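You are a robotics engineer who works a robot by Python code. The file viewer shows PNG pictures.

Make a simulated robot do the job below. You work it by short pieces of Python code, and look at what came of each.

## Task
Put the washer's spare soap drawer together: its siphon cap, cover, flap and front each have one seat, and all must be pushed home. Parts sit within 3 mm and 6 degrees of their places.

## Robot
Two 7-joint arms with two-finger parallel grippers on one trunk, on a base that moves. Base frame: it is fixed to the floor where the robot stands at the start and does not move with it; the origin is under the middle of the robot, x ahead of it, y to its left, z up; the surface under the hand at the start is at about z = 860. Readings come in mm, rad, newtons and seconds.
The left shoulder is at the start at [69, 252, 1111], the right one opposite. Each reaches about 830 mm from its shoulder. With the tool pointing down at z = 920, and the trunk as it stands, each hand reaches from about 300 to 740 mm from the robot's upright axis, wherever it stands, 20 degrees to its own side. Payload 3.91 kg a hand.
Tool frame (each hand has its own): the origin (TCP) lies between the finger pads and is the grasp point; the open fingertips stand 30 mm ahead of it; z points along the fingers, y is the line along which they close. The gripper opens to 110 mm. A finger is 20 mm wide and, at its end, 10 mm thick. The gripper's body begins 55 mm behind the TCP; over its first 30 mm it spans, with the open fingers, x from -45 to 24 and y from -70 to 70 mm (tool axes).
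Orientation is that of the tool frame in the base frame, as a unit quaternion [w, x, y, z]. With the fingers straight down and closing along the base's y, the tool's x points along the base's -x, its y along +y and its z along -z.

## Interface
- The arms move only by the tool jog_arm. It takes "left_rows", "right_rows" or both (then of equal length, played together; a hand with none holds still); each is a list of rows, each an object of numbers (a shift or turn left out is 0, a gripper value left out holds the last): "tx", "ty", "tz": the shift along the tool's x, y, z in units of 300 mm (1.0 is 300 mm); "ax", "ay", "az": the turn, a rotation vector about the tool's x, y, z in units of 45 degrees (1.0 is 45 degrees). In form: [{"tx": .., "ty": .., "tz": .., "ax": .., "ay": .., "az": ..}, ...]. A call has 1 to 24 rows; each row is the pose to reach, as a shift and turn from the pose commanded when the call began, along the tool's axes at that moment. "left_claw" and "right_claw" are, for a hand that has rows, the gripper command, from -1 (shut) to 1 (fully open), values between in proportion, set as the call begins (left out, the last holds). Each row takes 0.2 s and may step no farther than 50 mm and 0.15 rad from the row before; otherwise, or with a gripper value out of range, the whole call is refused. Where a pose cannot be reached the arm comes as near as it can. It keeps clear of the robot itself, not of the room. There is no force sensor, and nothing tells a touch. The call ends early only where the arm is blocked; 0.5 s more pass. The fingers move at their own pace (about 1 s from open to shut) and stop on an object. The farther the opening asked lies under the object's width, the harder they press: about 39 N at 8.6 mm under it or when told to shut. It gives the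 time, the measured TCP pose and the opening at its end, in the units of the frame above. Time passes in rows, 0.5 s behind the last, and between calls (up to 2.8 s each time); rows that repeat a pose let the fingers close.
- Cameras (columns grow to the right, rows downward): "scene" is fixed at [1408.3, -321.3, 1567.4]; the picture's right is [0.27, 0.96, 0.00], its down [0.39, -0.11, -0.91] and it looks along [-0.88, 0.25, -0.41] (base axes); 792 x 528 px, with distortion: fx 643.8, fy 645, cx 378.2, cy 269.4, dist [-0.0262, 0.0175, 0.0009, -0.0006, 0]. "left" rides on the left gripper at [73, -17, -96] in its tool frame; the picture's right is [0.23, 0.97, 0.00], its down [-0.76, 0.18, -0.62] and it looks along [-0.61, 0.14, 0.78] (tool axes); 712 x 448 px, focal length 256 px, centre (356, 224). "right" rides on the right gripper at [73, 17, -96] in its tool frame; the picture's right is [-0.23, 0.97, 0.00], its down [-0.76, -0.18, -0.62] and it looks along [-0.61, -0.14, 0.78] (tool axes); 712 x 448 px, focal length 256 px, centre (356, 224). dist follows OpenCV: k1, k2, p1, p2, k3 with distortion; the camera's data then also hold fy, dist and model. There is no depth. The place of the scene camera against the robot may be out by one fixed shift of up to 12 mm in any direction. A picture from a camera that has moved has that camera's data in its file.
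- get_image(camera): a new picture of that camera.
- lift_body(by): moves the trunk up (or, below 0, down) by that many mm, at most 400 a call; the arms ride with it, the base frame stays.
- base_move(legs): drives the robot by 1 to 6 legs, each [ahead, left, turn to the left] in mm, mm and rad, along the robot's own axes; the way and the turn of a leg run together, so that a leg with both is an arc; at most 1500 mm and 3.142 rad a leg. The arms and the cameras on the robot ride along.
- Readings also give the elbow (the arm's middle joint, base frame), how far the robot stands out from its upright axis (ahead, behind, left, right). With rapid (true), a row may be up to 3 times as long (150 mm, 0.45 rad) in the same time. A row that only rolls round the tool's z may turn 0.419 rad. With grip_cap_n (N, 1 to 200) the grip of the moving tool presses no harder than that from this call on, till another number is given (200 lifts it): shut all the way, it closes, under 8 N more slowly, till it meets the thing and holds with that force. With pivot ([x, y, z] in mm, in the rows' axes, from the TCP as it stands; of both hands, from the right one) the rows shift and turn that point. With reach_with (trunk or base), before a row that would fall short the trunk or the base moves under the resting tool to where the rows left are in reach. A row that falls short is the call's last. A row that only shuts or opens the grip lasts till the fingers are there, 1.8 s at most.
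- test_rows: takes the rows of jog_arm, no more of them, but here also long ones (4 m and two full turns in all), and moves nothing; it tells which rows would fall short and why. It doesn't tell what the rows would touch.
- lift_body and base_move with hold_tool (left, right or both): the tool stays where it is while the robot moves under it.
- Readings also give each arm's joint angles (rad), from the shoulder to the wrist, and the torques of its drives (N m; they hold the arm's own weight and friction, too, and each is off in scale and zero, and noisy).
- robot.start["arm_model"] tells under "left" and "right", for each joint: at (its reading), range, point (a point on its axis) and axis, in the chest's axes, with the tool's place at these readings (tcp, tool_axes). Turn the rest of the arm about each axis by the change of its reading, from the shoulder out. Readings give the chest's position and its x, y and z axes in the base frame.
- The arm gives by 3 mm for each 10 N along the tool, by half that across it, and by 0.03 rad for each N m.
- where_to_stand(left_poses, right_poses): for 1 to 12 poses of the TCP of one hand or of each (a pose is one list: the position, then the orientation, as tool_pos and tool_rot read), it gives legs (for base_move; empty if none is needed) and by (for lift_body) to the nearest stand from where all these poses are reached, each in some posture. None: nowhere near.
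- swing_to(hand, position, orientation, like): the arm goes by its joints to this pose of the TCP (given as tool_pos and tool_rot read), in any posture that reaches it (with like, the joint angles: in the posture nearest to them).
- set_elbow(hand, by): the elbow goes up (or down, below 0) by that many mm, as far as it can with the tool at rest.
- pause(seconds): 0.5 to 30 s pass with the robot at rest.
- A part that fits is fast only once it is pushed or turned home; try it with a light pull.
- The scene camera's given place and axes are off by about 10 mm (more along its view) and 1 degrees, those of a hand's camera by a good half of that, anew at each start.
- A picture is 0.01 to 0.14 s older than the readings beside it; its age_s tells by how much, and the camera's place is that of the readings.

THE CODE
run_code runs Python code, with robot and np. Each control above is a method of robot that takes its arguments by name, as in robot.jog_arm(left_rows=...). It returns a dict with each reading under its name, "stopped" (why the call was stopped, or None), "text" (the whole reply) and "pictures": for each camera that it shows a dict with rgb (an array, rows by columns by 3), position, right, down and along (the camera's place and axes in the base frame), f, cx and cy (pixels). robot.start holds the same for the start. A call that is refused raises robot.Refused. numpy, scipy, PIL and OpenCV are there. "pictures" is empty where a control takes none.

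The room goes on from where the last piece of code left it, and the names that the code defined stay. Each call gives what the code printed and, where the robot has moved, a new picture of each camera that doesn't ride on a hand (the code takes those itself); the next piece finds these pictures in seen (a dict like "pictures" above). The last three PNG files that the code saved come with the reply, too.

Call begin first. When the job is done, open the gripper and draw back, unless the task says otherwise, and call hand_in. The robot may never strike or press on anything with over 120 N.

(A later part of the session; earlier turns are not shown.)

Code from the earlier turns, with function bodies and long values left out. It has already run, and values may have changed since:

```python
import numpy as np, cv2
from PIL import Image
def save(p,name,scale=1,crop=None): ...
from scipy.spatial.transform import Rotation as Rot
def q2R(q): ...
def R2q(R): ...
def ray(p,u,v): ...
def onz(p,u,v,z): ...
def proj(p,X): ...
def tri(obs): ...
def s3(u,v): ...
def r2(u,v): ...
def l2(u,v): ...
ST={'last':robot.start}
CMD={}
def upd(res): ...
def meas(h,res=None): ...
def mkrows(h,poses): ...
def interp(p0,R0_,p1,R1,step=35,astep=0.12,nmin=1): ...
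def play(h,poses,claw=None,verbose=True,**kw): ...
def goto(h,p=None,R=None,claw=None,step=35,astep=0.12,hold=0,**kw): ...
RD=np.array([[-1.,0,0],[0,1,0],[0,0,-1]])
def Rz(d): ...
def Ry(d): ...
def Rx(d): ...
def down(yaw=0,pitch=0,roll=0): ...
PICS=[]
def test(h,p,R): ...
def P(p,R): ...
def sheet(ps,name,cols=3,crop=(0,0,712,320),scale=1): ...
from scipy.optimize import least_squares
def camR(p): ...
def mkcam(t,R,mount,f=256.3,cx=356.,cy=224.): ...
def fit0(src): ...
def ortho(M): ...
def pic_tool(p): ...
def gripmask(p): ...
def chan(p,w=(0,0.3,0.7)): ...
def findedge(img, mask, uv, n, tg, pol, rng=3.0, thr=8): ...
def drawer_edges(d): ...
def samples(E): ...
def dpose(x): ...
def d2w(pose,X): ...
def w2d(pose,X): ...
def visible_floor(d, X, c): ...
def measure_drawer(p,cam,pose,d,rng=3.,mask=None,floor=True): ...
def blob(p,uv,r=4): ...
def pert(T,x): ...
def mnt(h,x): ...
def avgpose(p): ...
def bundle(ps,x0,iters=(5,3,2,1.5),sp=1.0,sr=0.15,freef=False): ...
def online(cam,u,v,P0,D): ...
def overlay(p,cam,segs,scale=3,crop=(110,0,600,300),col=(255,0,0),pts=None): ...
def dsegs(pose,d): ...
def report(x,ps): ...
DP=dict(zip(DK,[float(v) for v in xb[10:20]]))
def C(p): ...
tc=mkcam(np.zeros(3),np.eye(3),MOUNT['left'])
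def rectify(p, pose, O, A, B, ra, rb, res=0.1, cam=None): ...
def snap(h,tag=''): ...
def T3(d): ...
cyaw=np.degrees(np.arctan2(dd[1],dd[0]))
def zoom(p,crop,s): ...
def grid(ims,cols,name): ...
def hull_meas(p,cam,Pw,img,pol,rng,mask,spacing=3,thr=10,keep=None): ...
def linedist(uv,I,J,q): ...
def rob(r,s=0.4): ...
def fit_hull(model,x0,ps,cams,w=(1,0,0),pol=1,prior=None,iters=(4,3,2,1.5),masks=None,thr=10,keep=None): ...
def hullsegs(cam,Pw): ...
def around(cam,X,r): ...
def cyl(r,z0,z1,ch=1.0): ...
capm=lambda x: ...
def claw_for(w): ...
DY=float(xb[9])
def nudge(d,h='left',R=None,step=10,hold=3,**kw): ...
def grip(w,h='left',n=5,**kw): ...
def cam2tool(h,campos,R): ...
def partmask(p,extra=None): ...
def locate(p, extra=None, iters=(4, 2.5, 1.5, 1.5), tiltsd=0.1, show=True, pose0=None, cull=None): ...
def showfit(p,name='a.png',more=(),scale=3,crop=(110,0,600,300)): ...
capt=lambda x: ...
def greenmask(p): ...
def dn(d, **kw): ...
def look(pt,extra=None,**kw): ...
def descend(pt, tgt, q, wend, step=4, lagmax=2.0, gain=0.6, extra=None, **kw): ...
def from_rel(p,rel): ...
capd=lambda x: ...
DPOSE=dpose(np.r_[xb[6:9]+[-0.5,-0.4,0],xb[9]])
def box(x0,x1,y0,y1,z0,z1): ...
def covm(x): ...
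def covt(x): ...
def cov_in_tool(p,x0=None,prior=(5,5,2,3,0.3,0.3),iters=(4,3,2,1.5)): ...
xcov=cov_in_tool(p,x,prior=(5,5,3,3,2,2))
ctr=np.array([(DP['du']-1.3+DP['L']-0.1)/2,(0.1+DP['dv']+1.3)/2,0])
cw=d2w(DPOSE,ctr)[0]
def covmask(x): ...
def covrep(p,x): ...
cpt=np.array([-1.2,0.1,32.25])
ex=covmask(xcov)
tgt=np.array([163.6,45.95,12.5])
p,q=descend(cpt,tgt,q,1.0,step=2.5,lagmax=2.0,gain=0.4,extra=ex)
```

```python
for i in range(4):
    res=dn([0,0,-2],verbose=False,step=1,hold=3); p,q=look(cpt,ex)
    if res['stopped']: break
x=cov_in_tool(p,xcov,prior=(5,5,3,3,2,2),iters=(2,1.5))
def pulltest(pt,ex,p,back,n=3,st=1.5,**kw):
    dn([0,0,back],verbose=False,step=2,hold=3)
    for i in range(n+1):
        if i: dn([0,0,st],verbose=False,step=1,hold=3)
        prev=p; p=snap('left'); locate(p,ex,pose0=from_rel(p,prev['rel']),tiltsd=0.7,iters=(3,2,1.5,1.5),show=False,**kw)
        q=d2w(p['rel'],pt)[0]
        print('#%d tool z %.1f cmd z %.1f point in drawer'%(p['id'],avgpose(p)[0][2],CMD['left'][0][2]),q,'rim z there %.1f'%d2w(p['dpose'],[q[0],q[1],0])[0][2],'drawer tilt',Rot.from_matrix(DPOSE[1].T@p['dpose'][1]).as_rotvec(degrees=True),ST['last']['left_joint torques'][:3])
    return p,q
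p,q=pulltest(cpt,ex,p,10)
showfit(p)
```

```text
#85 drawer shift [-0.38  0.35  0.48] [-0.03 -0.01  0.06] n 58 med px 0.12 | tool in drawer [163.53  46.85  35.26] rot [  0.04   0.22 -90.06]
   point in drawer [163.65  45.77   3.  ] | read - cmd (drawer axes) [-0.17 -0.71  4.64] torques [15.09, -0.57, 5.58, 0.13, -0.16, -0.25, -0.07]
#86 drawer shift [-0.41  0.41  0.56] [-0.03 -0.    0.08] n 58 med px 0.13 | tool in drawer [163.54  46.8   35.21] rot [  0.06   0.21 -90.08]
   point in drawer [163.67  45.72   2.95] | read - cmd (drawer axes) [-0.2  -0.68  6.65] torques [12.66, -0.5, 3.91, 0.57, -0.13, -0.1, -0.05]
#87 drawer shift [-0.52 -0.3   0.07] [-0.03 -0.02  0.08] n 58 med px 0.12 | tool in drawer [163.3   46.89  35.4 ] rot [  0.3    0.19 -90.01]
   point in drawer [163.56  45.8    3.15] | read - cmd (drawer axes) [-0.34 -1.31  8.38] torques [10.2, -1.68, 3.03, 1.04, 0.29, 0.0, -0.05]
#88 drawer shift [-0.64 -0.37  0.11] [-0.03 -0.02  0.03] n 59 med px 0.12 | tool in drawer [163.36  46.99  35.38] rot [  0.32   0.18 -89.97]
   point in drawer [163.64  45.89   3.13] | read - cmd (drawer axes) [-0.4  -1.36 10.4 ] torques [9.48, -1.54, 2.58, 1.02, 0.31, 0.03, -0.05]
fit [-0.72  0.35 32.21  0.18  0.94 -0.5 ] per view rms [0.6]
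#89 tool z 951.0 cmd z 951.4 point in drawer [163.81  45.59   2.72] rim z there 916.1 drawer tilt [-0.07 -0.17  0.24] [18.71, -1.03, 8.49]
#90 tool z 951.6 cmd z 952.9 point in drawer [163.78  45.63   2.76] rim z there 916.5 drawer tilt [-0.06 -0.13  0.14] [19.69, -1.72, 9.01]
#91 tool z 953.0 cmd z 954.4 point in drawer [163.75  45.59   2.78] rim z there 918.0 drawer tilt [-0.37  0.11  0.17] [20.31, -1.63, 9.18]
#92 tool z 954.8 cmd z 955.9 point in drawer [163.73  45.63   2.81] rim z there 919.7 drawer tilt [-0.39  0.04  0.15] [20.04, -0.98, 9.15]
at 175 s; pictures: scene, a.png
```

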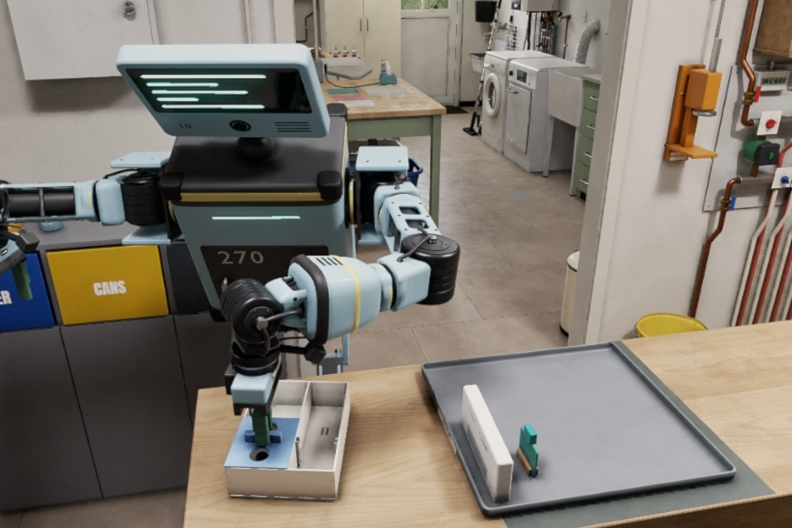

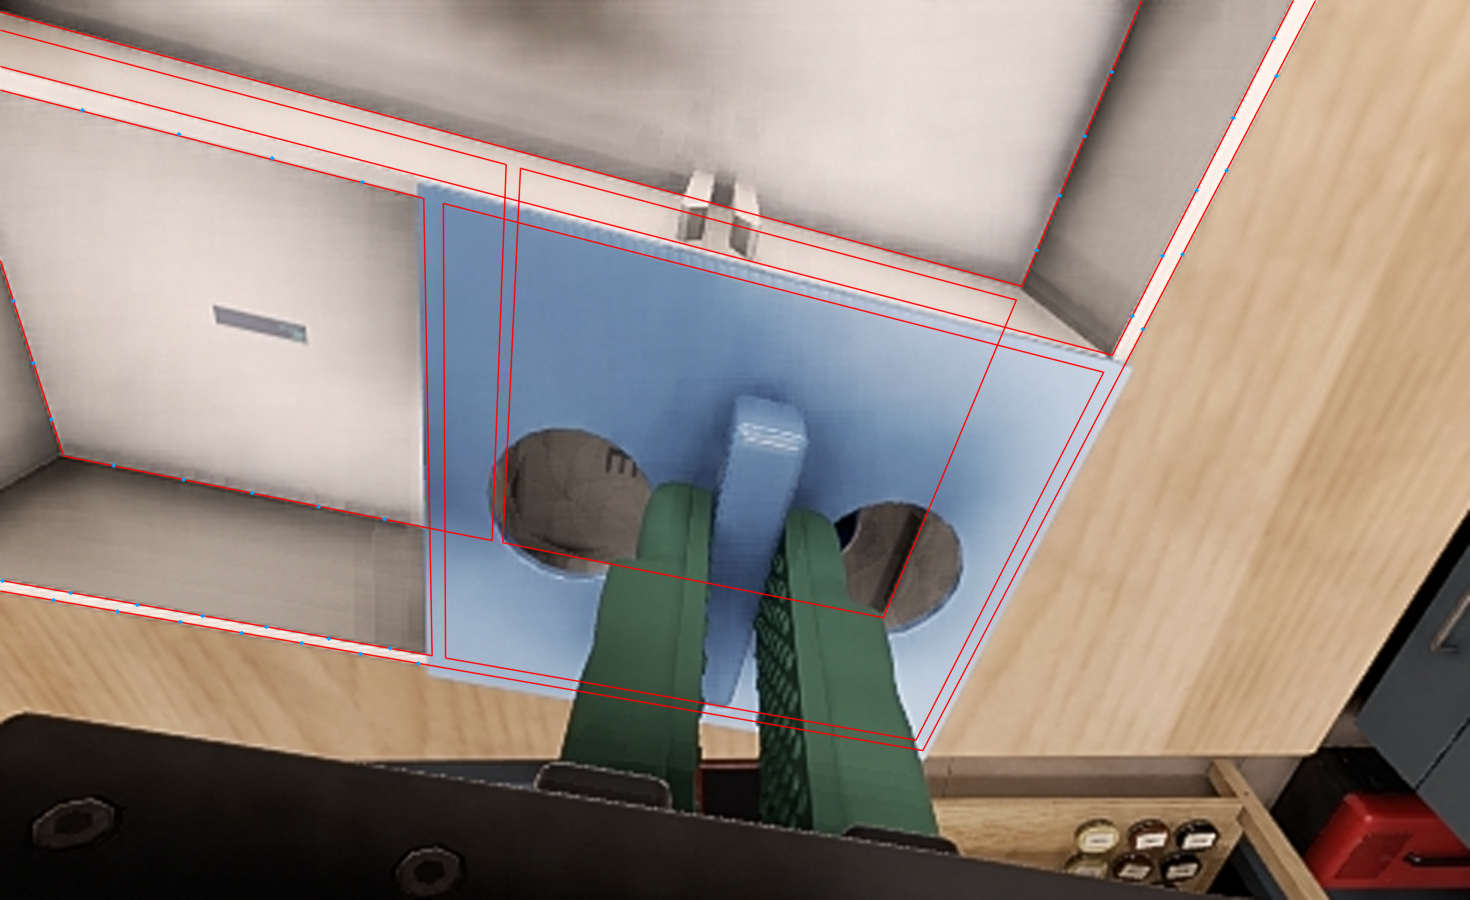

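```python
dn([0,0,-6.5],verbose=False,step=1.5,hold=2)
dn([0,0,1.5],verbose=False,step=1.5,hold=2)
grip(30,n=4)
dn([0,0,70],step=12,hold=2)
p=snap('left'); DPOSE=locate(p); showfit(p,'b.png')
DPOSE=(np.r_[DPOSE[0][:2],916.25],Rz(Rot.from_matrix(DPOSE[1]).as_euler('xyz',degrees=True)[2]))
goto('left',[640,-200,1050],down(-90),claw=claw_for(44))
goto('left',[700,120,1050],down(-10))
goto('left',[712,128,1000],down(-10),hold=3)
p=snap('left'); 
grid([zoom(p,(250,60,450,260),4),zoom(PICS[27],(380,140,500,230),6),zoom(PICS[32],(245,140,345,220),6),zoom(PICS[28],(370,140,480,240),6)],2,'a.png')
```

```text
left at [ 618.9 -291.6  951.7] err [-0.4   0.15  0.81] rot err deg [ 0.    0.   -0.06] grip 29.9
left at [ 619.1 -292.2 1021. ] err [-0.2  -0.45  0.11] rot err deg [ 0.    0.   -0.06] grip 29.9
#93 drawer shift [-0.69 -0.06  0.34] [-0.03  0.02 -0.12] n 70 med px 0.10 | tool in drawer [164.44  47.17 104.82] rot [ -0.05   0.08 -89.92]
left at [ 638.8 -199.3 1050.9] err [-1.2  0.7  0.9] rot err deg [-0.08  0.24 -0.16] grip 44.0
left at [ 700.3  119.6 1050. ] err [ 0.3 -0.4  0. ] rot err deg [-0.08  0.35 -0.1 ] grip 44.0
left at [ 714.7  127.8 1000.2] err [ 2.7 -0.2  0.2] rot err deg [-0.08  0.35 -0.21] grip 44.0
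at 185 s; pictures: scene, b.png, a.png
```

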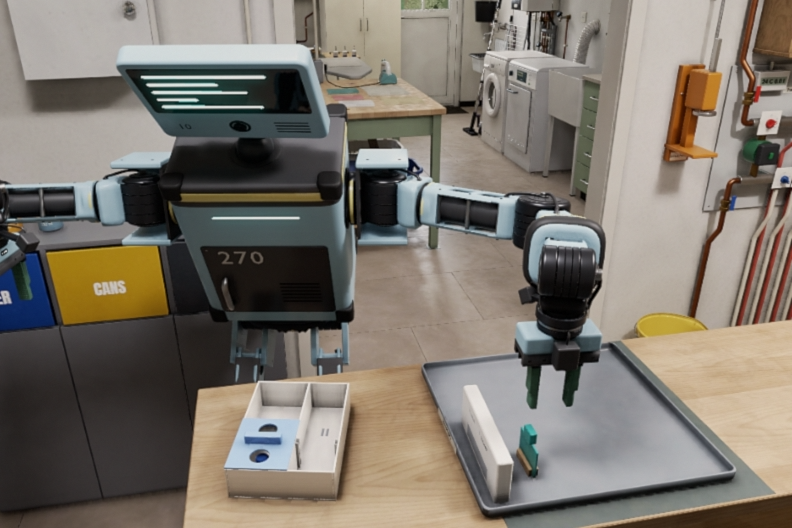

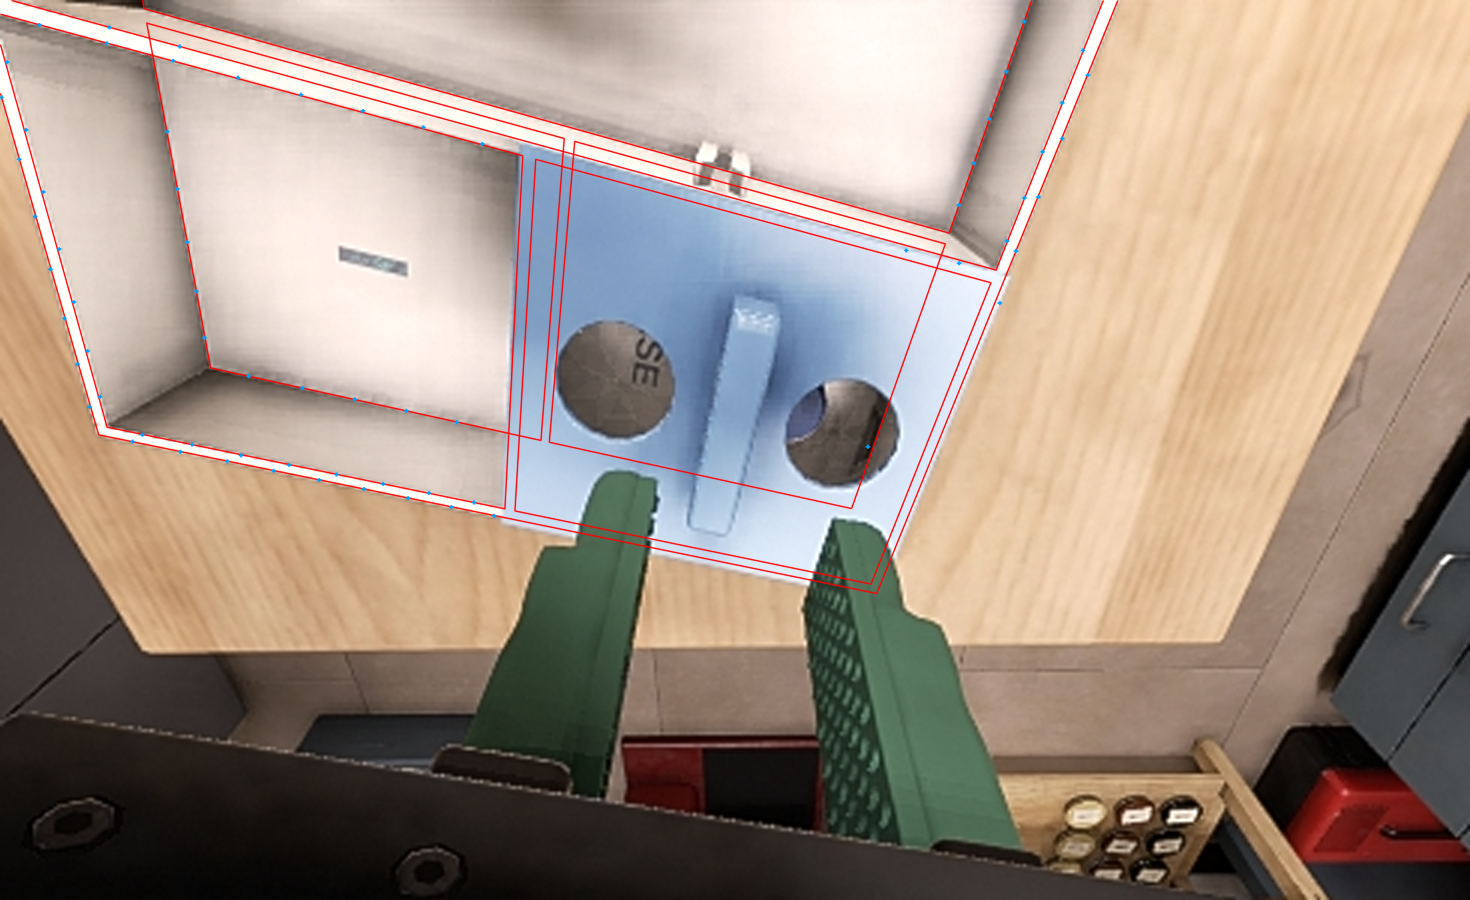

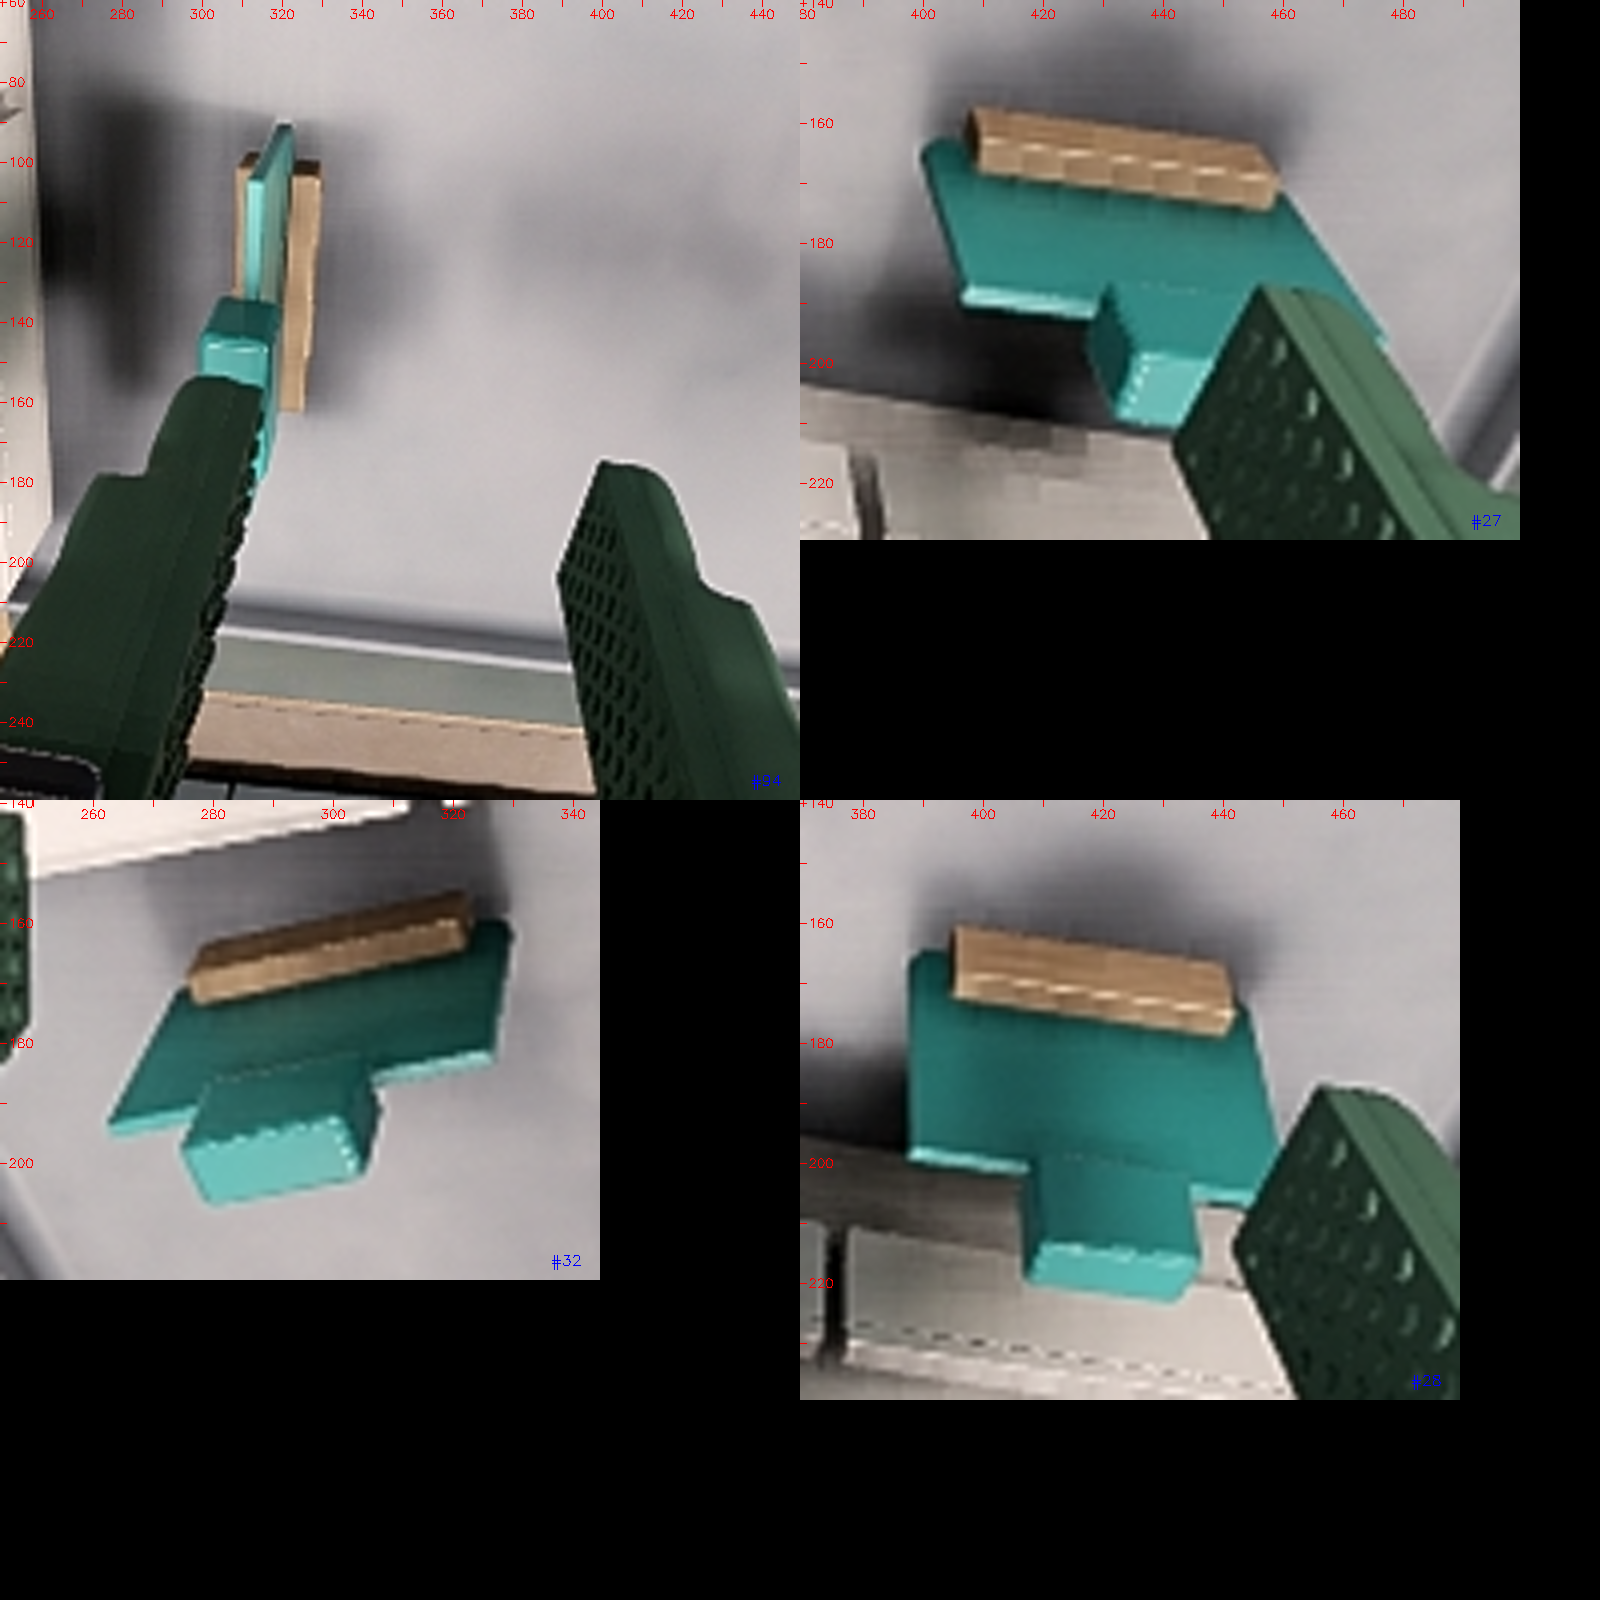

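```python
def TP(d): return tri([(C(PICS[i]),*uv) for i,uv in d.items()])
a,e=TP({94:(313.3,104.5),27:(406.8,189),32:(326.5,182),28:(387.7,198.5),38:(564,216),31:(339,170)}); print(a,e)
b,e=TP({32:(263,194),38:(656,191),31:(333,226),27:(476.5,196)}); print(b,e)
t_,e=TP({32:(290.5,199.5),28:(421.5,217.7),31:(334.5,212),38:(629.5,218.5)}); print(t_,e)
fy=np.degrees(np.arctan2(*(b-a)[[1,0]])); print(np.linalg.norm(b-a),fy,(a+b)/2)
def fit_multi(model,x0,ps,cams,w=(1,0,0),pol=1,prior=None,iters=(3,2,1.5),masks=None,thr=10,shift=0,spacing=2,quiet=False):
    # model(x) -> list of convex point sets; optional per-view camera shifts
    nx=len(x0); x=np.r_[np.array(x0,float),np.zeros(3*len(ps) if shift else 0)]
    def cm(k,x):
        if not shift: return cams[k]
        c=dict(cams[k]); c['position']=c['position']+x[nx+3*k:nx+3*k+3]; return c
    for rng in iters:
        M=[]; parts=model(x[:nx])
        for k,p in enumerate(ps):
            c=cm(k,x); hs=[cv2.convexHull(proj(c,P_).astype(np.float32)) for P_ in parts]; img=chan(p,w)
            for j,P_ in enumerate(parts):
                keep=lambda q: np.array([all(cv2.pointPolygonTest(h,(float(u),float(v)),True)<-2 for jj,h in enumerate(hs) if jj!=j) for u,v in q],bool)
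                m=hull_meas(p,c,P_,img,pol,rng,gripmask(p) if masks is None else masks[k],spacing=spacing,thr=thr,keep=keep)
                if len(m[0]): M.append((k,j,m))
        def f(x):
            parts=model(x[:nx]); out=[rob(linedist(proj(cm(k,x),parts[j]),*m)) for k,j,m in M]
            if prior is not None: out.append((x[:nx]-np.array(x0))/np.array(prior))
            if shift: out.append(x[nx:]/shift)
            return np.concatenate(out)
        s=least_squares(f,x); x=s.x
    parts=model(x[:nx])
    if not quiet: print('fit',x[:nx],'med',np.median(np.abs(np.concatenate([linedist(proj(cm(k,x),parts[j]),*m) for k,j,m in M]))).round(2),'n',sum(len(m[0]) for k,j,m in M))
    pts=[np.vstack([m[2] for kk,j,m in M if kk==k]+[np.zeros((0,2))]) for k in range(len(ps))]
    return x[:nx],[cm(k,x) for k in range(len(ps))],pts
def rbox(x0,x1,y0,y1,z0,z1,r):
    return np.vstack([box(x0,x1,y0+r,y1-r,z0+r,z1-r),box(x0+r,x1-r,y0,y1,z0+r,z1-r),box(x0+r,x1-r,y0+r,y1-r,z0,z1),box(x0+.42*r,x1-.42*r,y0+.42*r,y1-.42*r,z0+.42*r,z1-.42*r)])
def flap_parts(d):  # origin: middle of the plate's top edge
    Wf,Hf,tf,Wt,Ht,tt=d
    return [rbox(-Wf/2,Wf/2,-tf/2,tf/2,-Hf,0,0.4),rbox(-Wt/2,Wt/2,-tt/2,tt/2,0,Ht,1.0)]
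flapm=lambda x: [P_@Rot.from_euler('xz',[x[4],x[3]],degrees=True).as_matrix().T+x[:3] for P_ in flap_parts(x[5:])]
def fingermask(p,wood=True):
    im=p['rgb'].astype(int); r,g,b=im[...,0],im[...,1],im[...,2]
    m=((g>r+4)&(g-b>0.45*(g-r))&(g>b+4))|(im.max(2)<22)
    if wood: m|=(r>b+28)&(r>g+12)
    m=cv2.morphologyEx(m.astype(np.uint8),cv2.MORPH_OPEN,np.ones((3,3),np.uint8)); H,W=m.shape; yy,xx=np.mgrid[:H,:W]
    m[yy>236+(xx-110)*0.135]=1
    return cv2.dilate(m,np.ones((6,6),np.uint8))>0
ps=[PICS[i] for i in (94,27,32,28,38,31,33,29)]
xf,cams,pts=fit_multi(flapm,np.r_[(a+b)/2,fy,0,np.linalg.norm(b-a),(a[2]+b[2])/2-866,3,26,t_[2]-(a[2]+b[2])/2,10],ps,[C(q_) for q_ in ps],masks=[fingermask(q_) for q_ in ps],shift=0.7,prior=[5,5,5,5,2,5,5,1,5,5,3],iters=(3,2.5,2,1.5))
grid([overlay(q_,c,sum([hullsegs(c,P_) for P_ in flapm(xf)],[]),3,around(c,xf[:3]-[0,0,15],65),pts=m) for q_,c,m in zip(ps,cams,pts)],4,'a.png')
```

```text
[688.9   98.57 915.93] [0.93, 1.26, 0.16, 0.6, 0.5, 0.61]
[752.03  93.35 915.14] [0.45, 0.68, 0.6, 0.51]
[720.54  96.33 934.8 ] [0.37, 0.26, 0.31, 0.78]
63.35111582277354 -4.725088550828866 [720.46  95.96 915.54]
fit [721.35  95.7  913.34  -4.86  -0.05  63.58  45.73   2.48  25.21  22.48  11.71] med 0.15 n 454
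at 185 s; pictures: a.png
```

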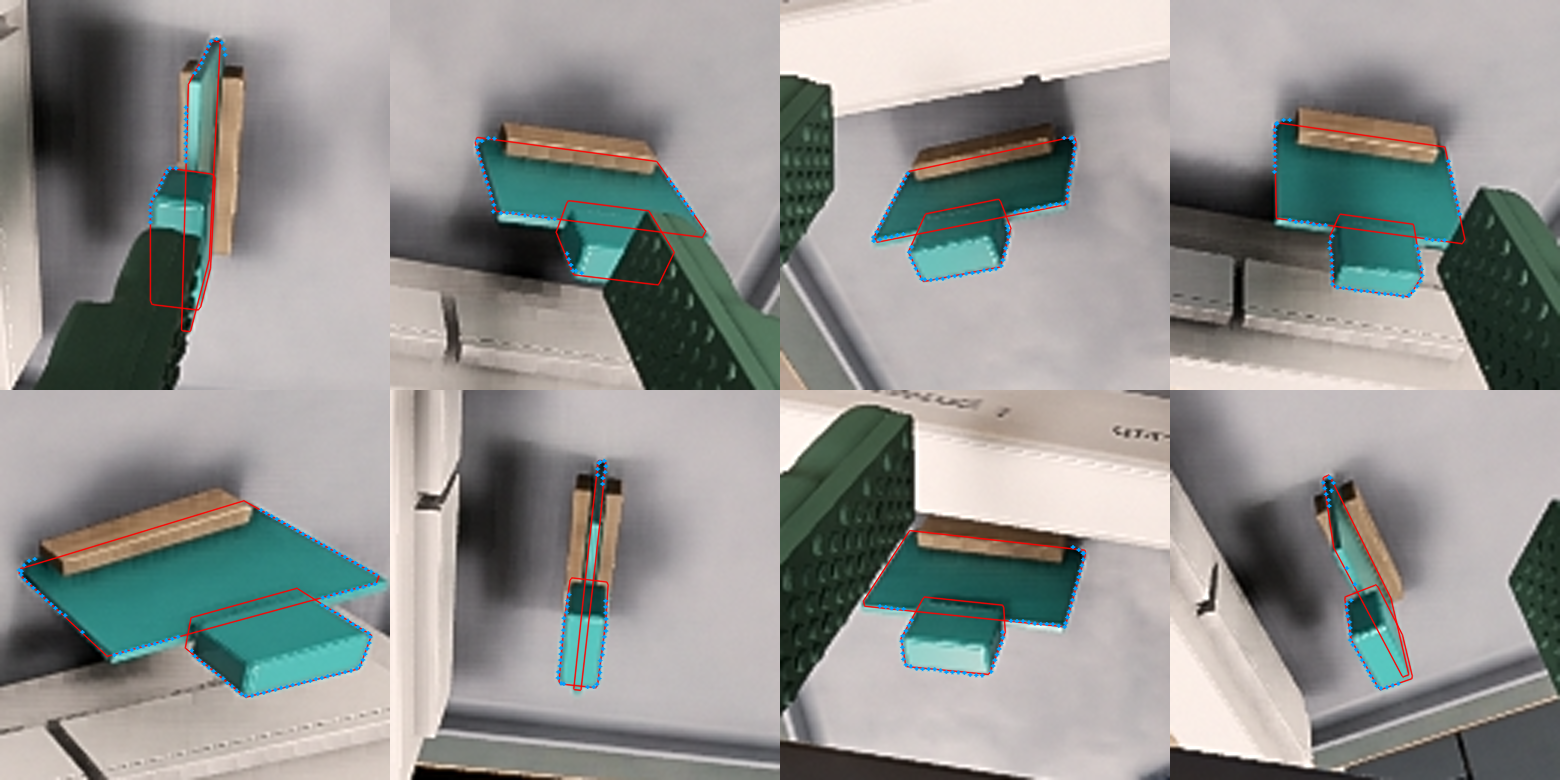

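```python
def flap_parts(d):
    Wf,Hf,tf,Wt,Ht,tt,ch=d
    return [np.vstack([rbox(-Wf/2,Wf/2,-tf/2,tf/2,-Hf+ch*1.5,0,0.3),box(-Wf/2+ch,Wf/2-ch,-tf/2+.3,tf/2-.3,-Hf,-Hf+1)]),rbox(-Wt/2,Wt/2,-tt/2,tt/2,0,Ht,1.0)]
WT=(1,-0.65,0)
xf,cams,pts=fit_multi(flapm,[721.2,95.7,915.7,-4.86,0,64,49.5,3,25.2,20,11.7,2],ps,[C(q_) for q_ in ps],w=WT,masks=[fingermask(q_) for q_ in ps],shift=0.7,prior=[5,5,5,5,2,5,2,1,5,5,3,1],iters=(2.5,2,1.5),thr=7)
grid([overlay(q_,c,sum([hullsegs(c,P_) for P_ in flapm(xf)],[]),3,around(c,xf[:3]-[0,0,15],65),pts=m) for q_,c,m in zip(ps,cams,pts)],4,'a.png')
FP=(xf[:3],Rz(xf[3]))
grid([rectify(ps[k],FP,(0,s*1.5,0),(1,0,0),(0,0,1),(-40,40),(-56,26),0.12,cam=cams[k]) for k,s in ((3,1),(4,1))],2,'b.png')
```

```text
fit [721.12  95.88 916.32  -5.16   0.03  63.18  50.05   2.87  25.25  19.84  11.53   2.41] med 0.11 n 450
at 185 s; pictures: a.png, b.png
```

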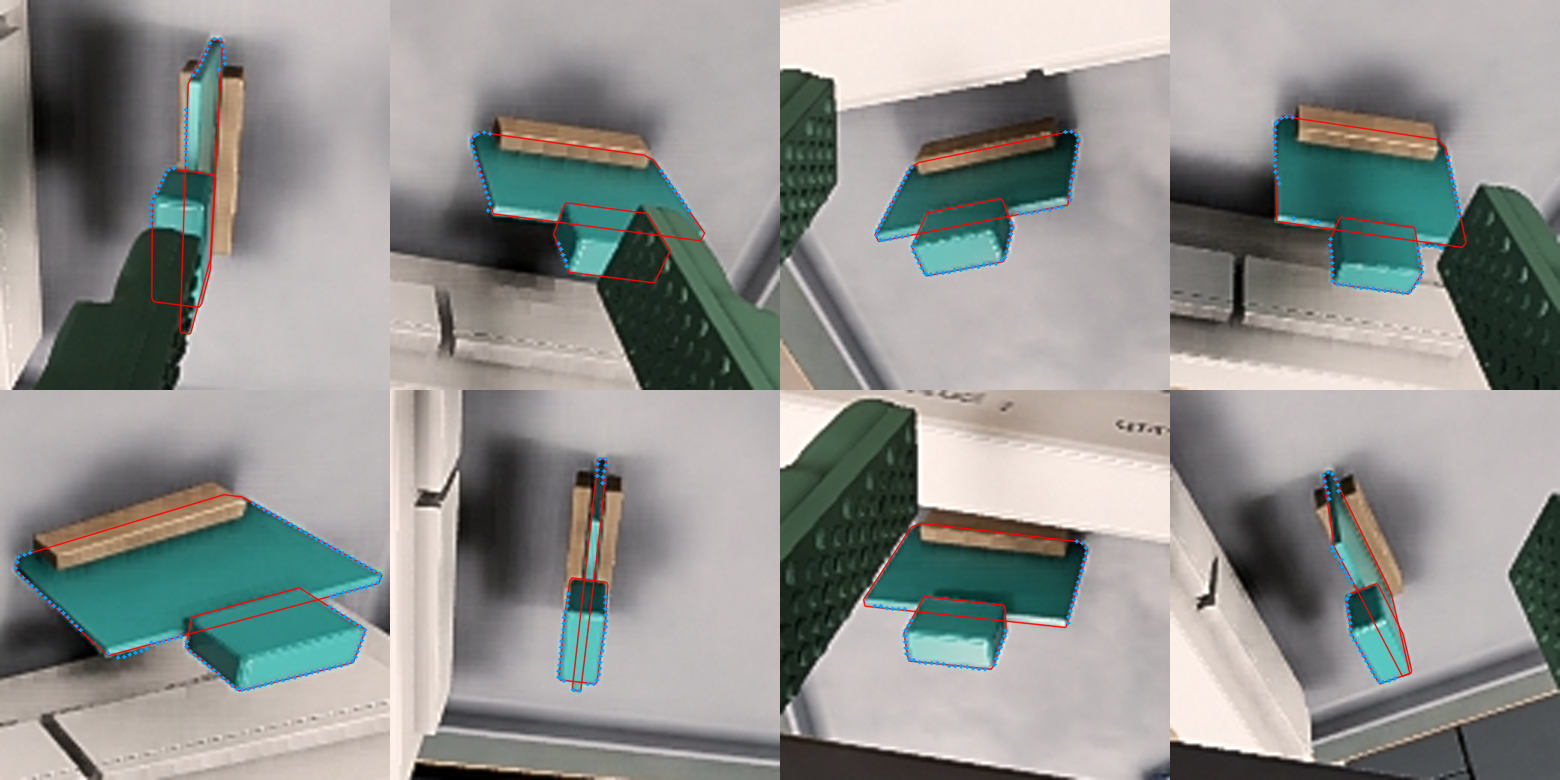

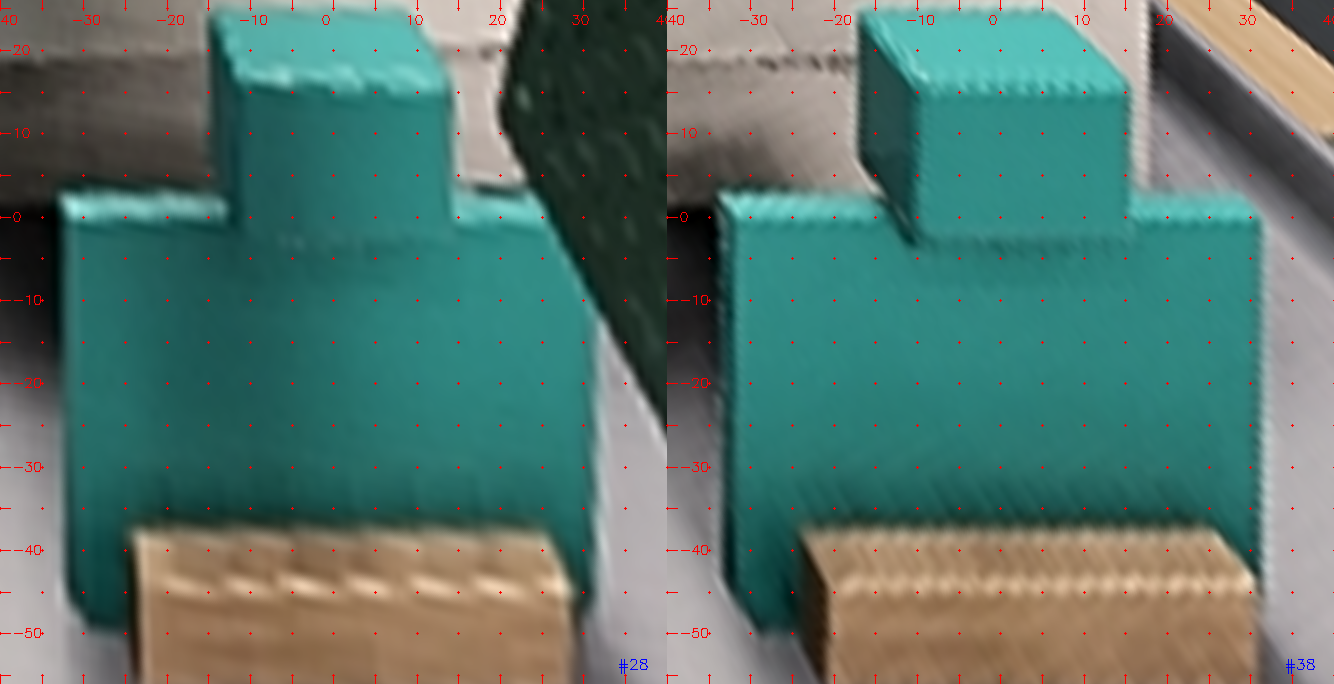

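```python
n1,e=TP({31:(271,36),35:(18,109),27:(299,238),32:(427,118),33:(405,197),28:(296,236)}); print('near back top',n1,e)
n2,e=TP({31:(230,28),27:(299,253),32:(425,88),33:(411,177),28:(296,247)}); print('near front top',n2,e)
f2,e=TP({32:(164,133),33:(148,129)}); print('far front top',f2,e)
f1,e=TP({32:(180,161),33:(153,155)}); print('far back top',f1,e)
for nm,d in dict(hook_top_panel={35:(54.5,134),31:(279,69.5)},hook_top_out={35:(68,140),31:(288,72)},hook_bot_out={35:(101.5,126),31:(297,66)},slot_top_out={35:(75.5,215),31:(287.5,163),38:(561,258)},slot_bot_out={35:(102,198),31:(293.5,154),38:(545,237)}).items(): print(nm,TP(d))
```

```text
near back top [596.97  59.61 940.55] [1.3, 1.91, 1.62, 0.55, 0.15, 1.5]
near front top [595.6   40.04 942.45] [1.05, 0.77, 0.08, 0.45, 0.61]
far front top [783.55  14.87 935.62] [0.53, 0.53]
far back top [796.85  39.15 924.86] [0.71, 0.71]
hook_top_panel (array([615.42,  59.28, 923.98]), [0.07, 0.07])
hook_top_out (array([616.8 ,  65.08, 923.49]), [0.35, 0.35])
hook_bot_out (array([615.91,  66.52, 898.86]), [0.05, 0.05])
slot_top_out (array([680.84,  57.59, 924.54]), [0.25, 0.16, 0.22])
slot_bot_out (array([683.61,  56.91, 897.35]), [0.89, 1.06, 1.32])
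at 185 s; pictures: none, as the robot has not moved
```

```python
def sbox(x0,x1,y0,y1,z0,z1,r,n=3):
    a=np.linspace(0,np.pi/2,n+1); D=np.unique(np.round([[np.cos(e)*np.cos(z),np.cos(e)*np.sin(z),np.sin(e)] for e in a for z in a],6),axis=0); out=[]
    for sx,x in ((-1,x0+r),(1,x1-r)):
        for sy,y in ((-1,y0+r),(1,y1-r)):
            for sz,z in ((-1,z0+r),(1,z1-r)): out.append(np.array([x,y,z])+r*D*[sx,sy,sz])
    return np.vstack(out)
# origin: middle of the top back edge; x along the panel, y out of its back, z up
frm=lambda x: [P_@Rz(x[3]).T+x[:3] for P_ in (sbox(-x[4]/2,x[4]/2,-x[5],0,-x[6],0,x[7],2),)]
ps=[PICS[i] for i in (27,28,29,30,31,32,33,35,13,14,17,16,38)]
def nomask(p): return fingermask(p,wood=False)|(cv2.dilate(((p['rgb'][...,1].astype(int)-p['rgb'][...,0])>15).astype(np.uint8),np.ones((7,7),np.uint8))>0)
x0=[688,50.5,942,-6.5,186,22,76,3.5]
cams=[C(q_) for q_ in ps]
xr,cams,pts=fit_multi(frm,x0,ps,cams,w=(0.2,0.2,0.6),pol=0,masks=[nomask(q_) for q_ in ps],shift=0.7,prior=[8,5,5,3,10,5,3,1],iters=(5,4,3,2,1.5),thr=8,spacing=5)
grid([overlay(q_,c,sum([hullsegs(c,P_) for P_ in frm(xr)],[]),1.5,around(c,xr[:3]-[0,0,35],165),pts=m) for q_,c,m in zip(ps,cams,pts)],4,'a.png')
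```

```text
fit [691.31  49.72 943.05  -7.43 189.85  24.81  74.79   4.1 ] med 0.13 n 809
at 185 s; pictures: a.png
```

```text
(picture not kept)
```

```python
FD=xf[5:].copy(); XR=xr.copy()
FLIP=np.diag([-1.,1,-1])
def flapt(x): return [P_@FLIP@Rot.from_euler('zxy',x[3:6],degrees=True).as_matrix().T+x[:3] for P_ in flap_parts(FD)]
def flap_in_tool(p,x0=None,prior=(4,4,0.7,3,1,0.3),iters=(4,3,2,1.5),wood=True):
    T=avgpose(p)
    if x0 is None: x0=np.r_[T[1].T@(xf[:3]-T[0]),0,0,0]
    x,_,pts=fit_multi(flapt,x0,[p],[tc],w=WT,masks=[fingermask(p,wood)],prior=prior,iters=iters,thr=7); p['pts']=pts[0]
    return x
def showparts(p,parts,name='a.png',scale=5,crop=(270,50,450,250)):
    im=overlay(p,tc,sum([hullsegs(tc,P_) for P_ in parts],[]),scale,crop,pts=p['pts'])
    if name: Image.fromarray(im).save(name)
    return im
goto('left',[720,95.9,1000],down(-5.0),claw=claw_for(28),step=15)
goto('left',[720,95.9,976],down(-5.0),hold=3,step=8)
p=snap('left'); x=flap_in_tool(p); showparts(p,flapt(x))
```

```text
left at [ 720.    95.2 1000.2] err [ 0.  -0.7  0.2] rot err deg [-0.09  0.46 -0.27] grip 27.8
left at [719.6  96.  976.8] err [-0.4  0.1  0.8] rot err deg [-0.09  0.46 -0.27] grip 27.8
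fit [-1.04  0.56 61.35 -0.29  0.03 -0.11] med 0.12 n 64
at 187 s; pictures: scene, a.png
```

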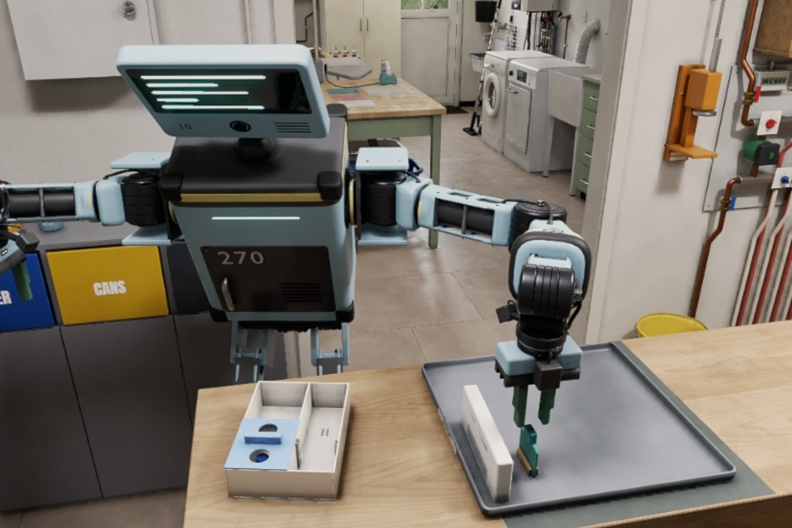

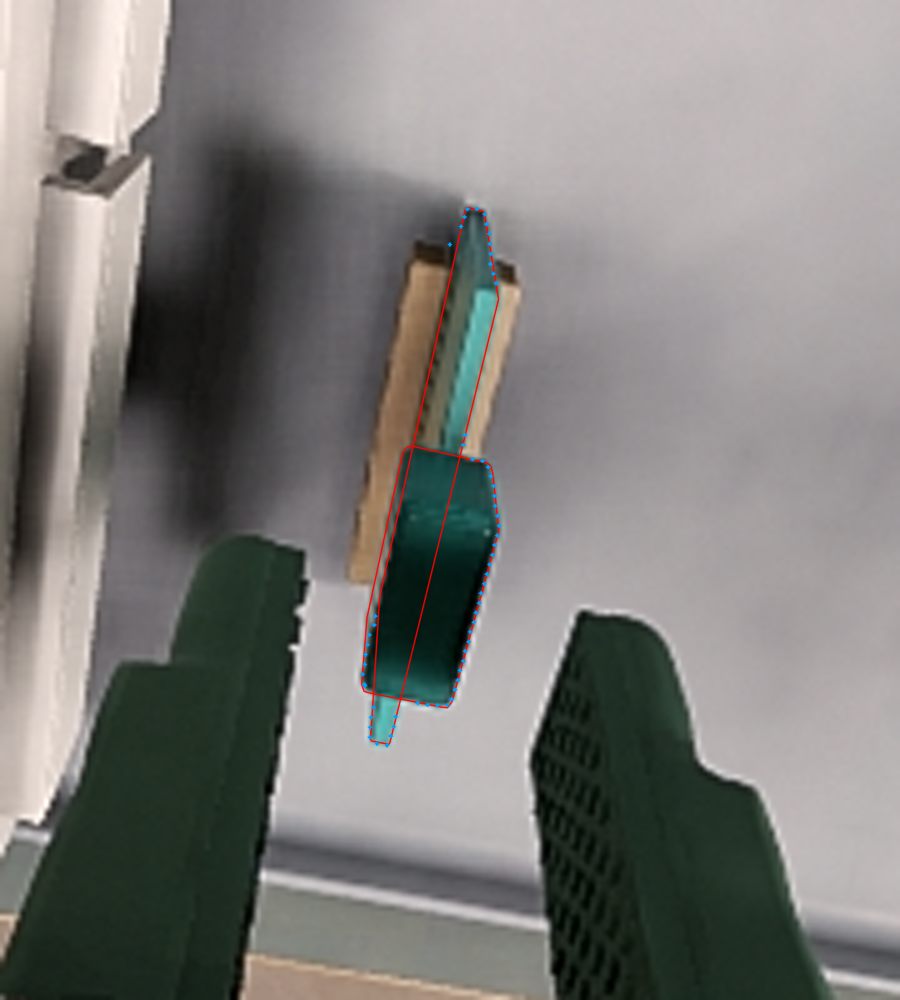

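```python
T=avgpose(p); nudge(T[1]@np.r_[x[0]*0.7,x[1]*0.7,x[2]-32.5],step=6)
p=snap('left'); x=flap_in_tool(p,np.r_[0,0,32.5,x[3:]],prior=(3,3,2,1,1,0.3)); showparts(p,flapt(x))
```

```text
left at [719.5  96.6 949.8] err [-1.06  0.43  2.65] rot err deg [-0.09  0.46 -0.27] grip 27.8
fit [-0.81  0.07 32.36 -0.15  0.12 -0.11] med 0.11 n 68
at 189 s; pictures: scene, a.png
```

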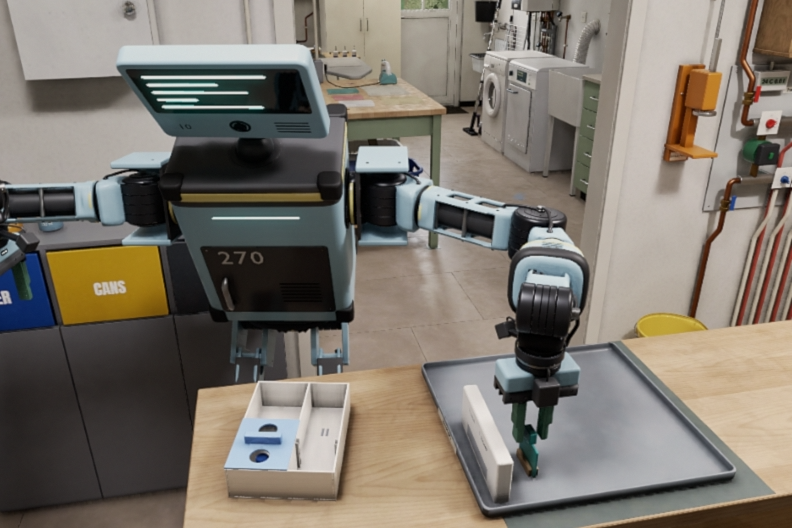

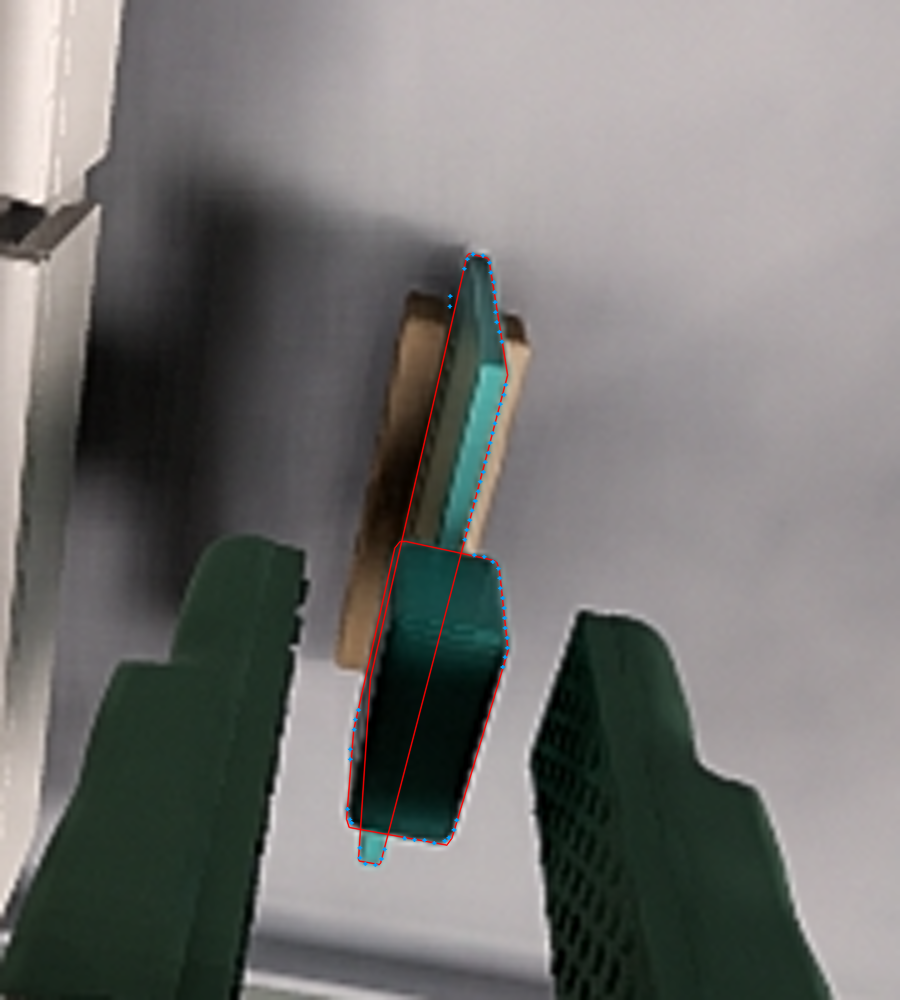

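```python
xpre=x.copy()
grip(17,n=3)
grip(0,n=5,grip_cap_n=35)
p=snap('left'); x=flap_in_tool(p,xpre,prior=(2,2,0.5,1,1,0.3),iters=(2,1.5)); i1=showparts(p,flapt(x),None,4)
nudge([0,0,6],step=2,hold=1)
p=snap('left'); x=flap_in_tool(p,xpre,prior=(2,2,0.5,1,1,0.3),iters=(2,1.5)); i2=showparts(p,flapt(x),None,4)
nudge([0,0,22],step=3,hold=2)
p=snap('left'); x=flap_in_tool(p,xpre,prior=(2,2,0.5,1,1,1),iters=(2,1.5)); i3=showparts(p,flapt(x),None,4)
grid([i1,i2,i3],3,'a.png')
```

```text
left at [719.5  96.6 949.8] err [-1.06  0.43  2.65] rot err deg [-0.09  0.46 -0.27] grip 17.4
left at [719.5  96.6 949.8] err [-1.06  0.43  2.65] rot err deg [-0.09  0.46 -0.27] grip 10.8
fit [-0.89 -0.21 32.62  0.4   0.03 -0.01] med 0.14 n 47
left at [720.   96.  953.9] err [-0.56 -0.17  0.75] rot err deg [-0.09  0.46 -0.27] grip 10.8
fit [-0.83 -0.23 32.55  0.41 -0.   -0.06] med 0.12 n 45
left at [722.   95.4 976.4] err [ 1.44 -0.77  1.25] rot err deg [-0.09  0.46 -0.27] grip 10.8
fit [-0.83 -0.28 32.72  0.79  0.72  0.79] med 0.17 n 43
at 195 s; pictures: scene
```

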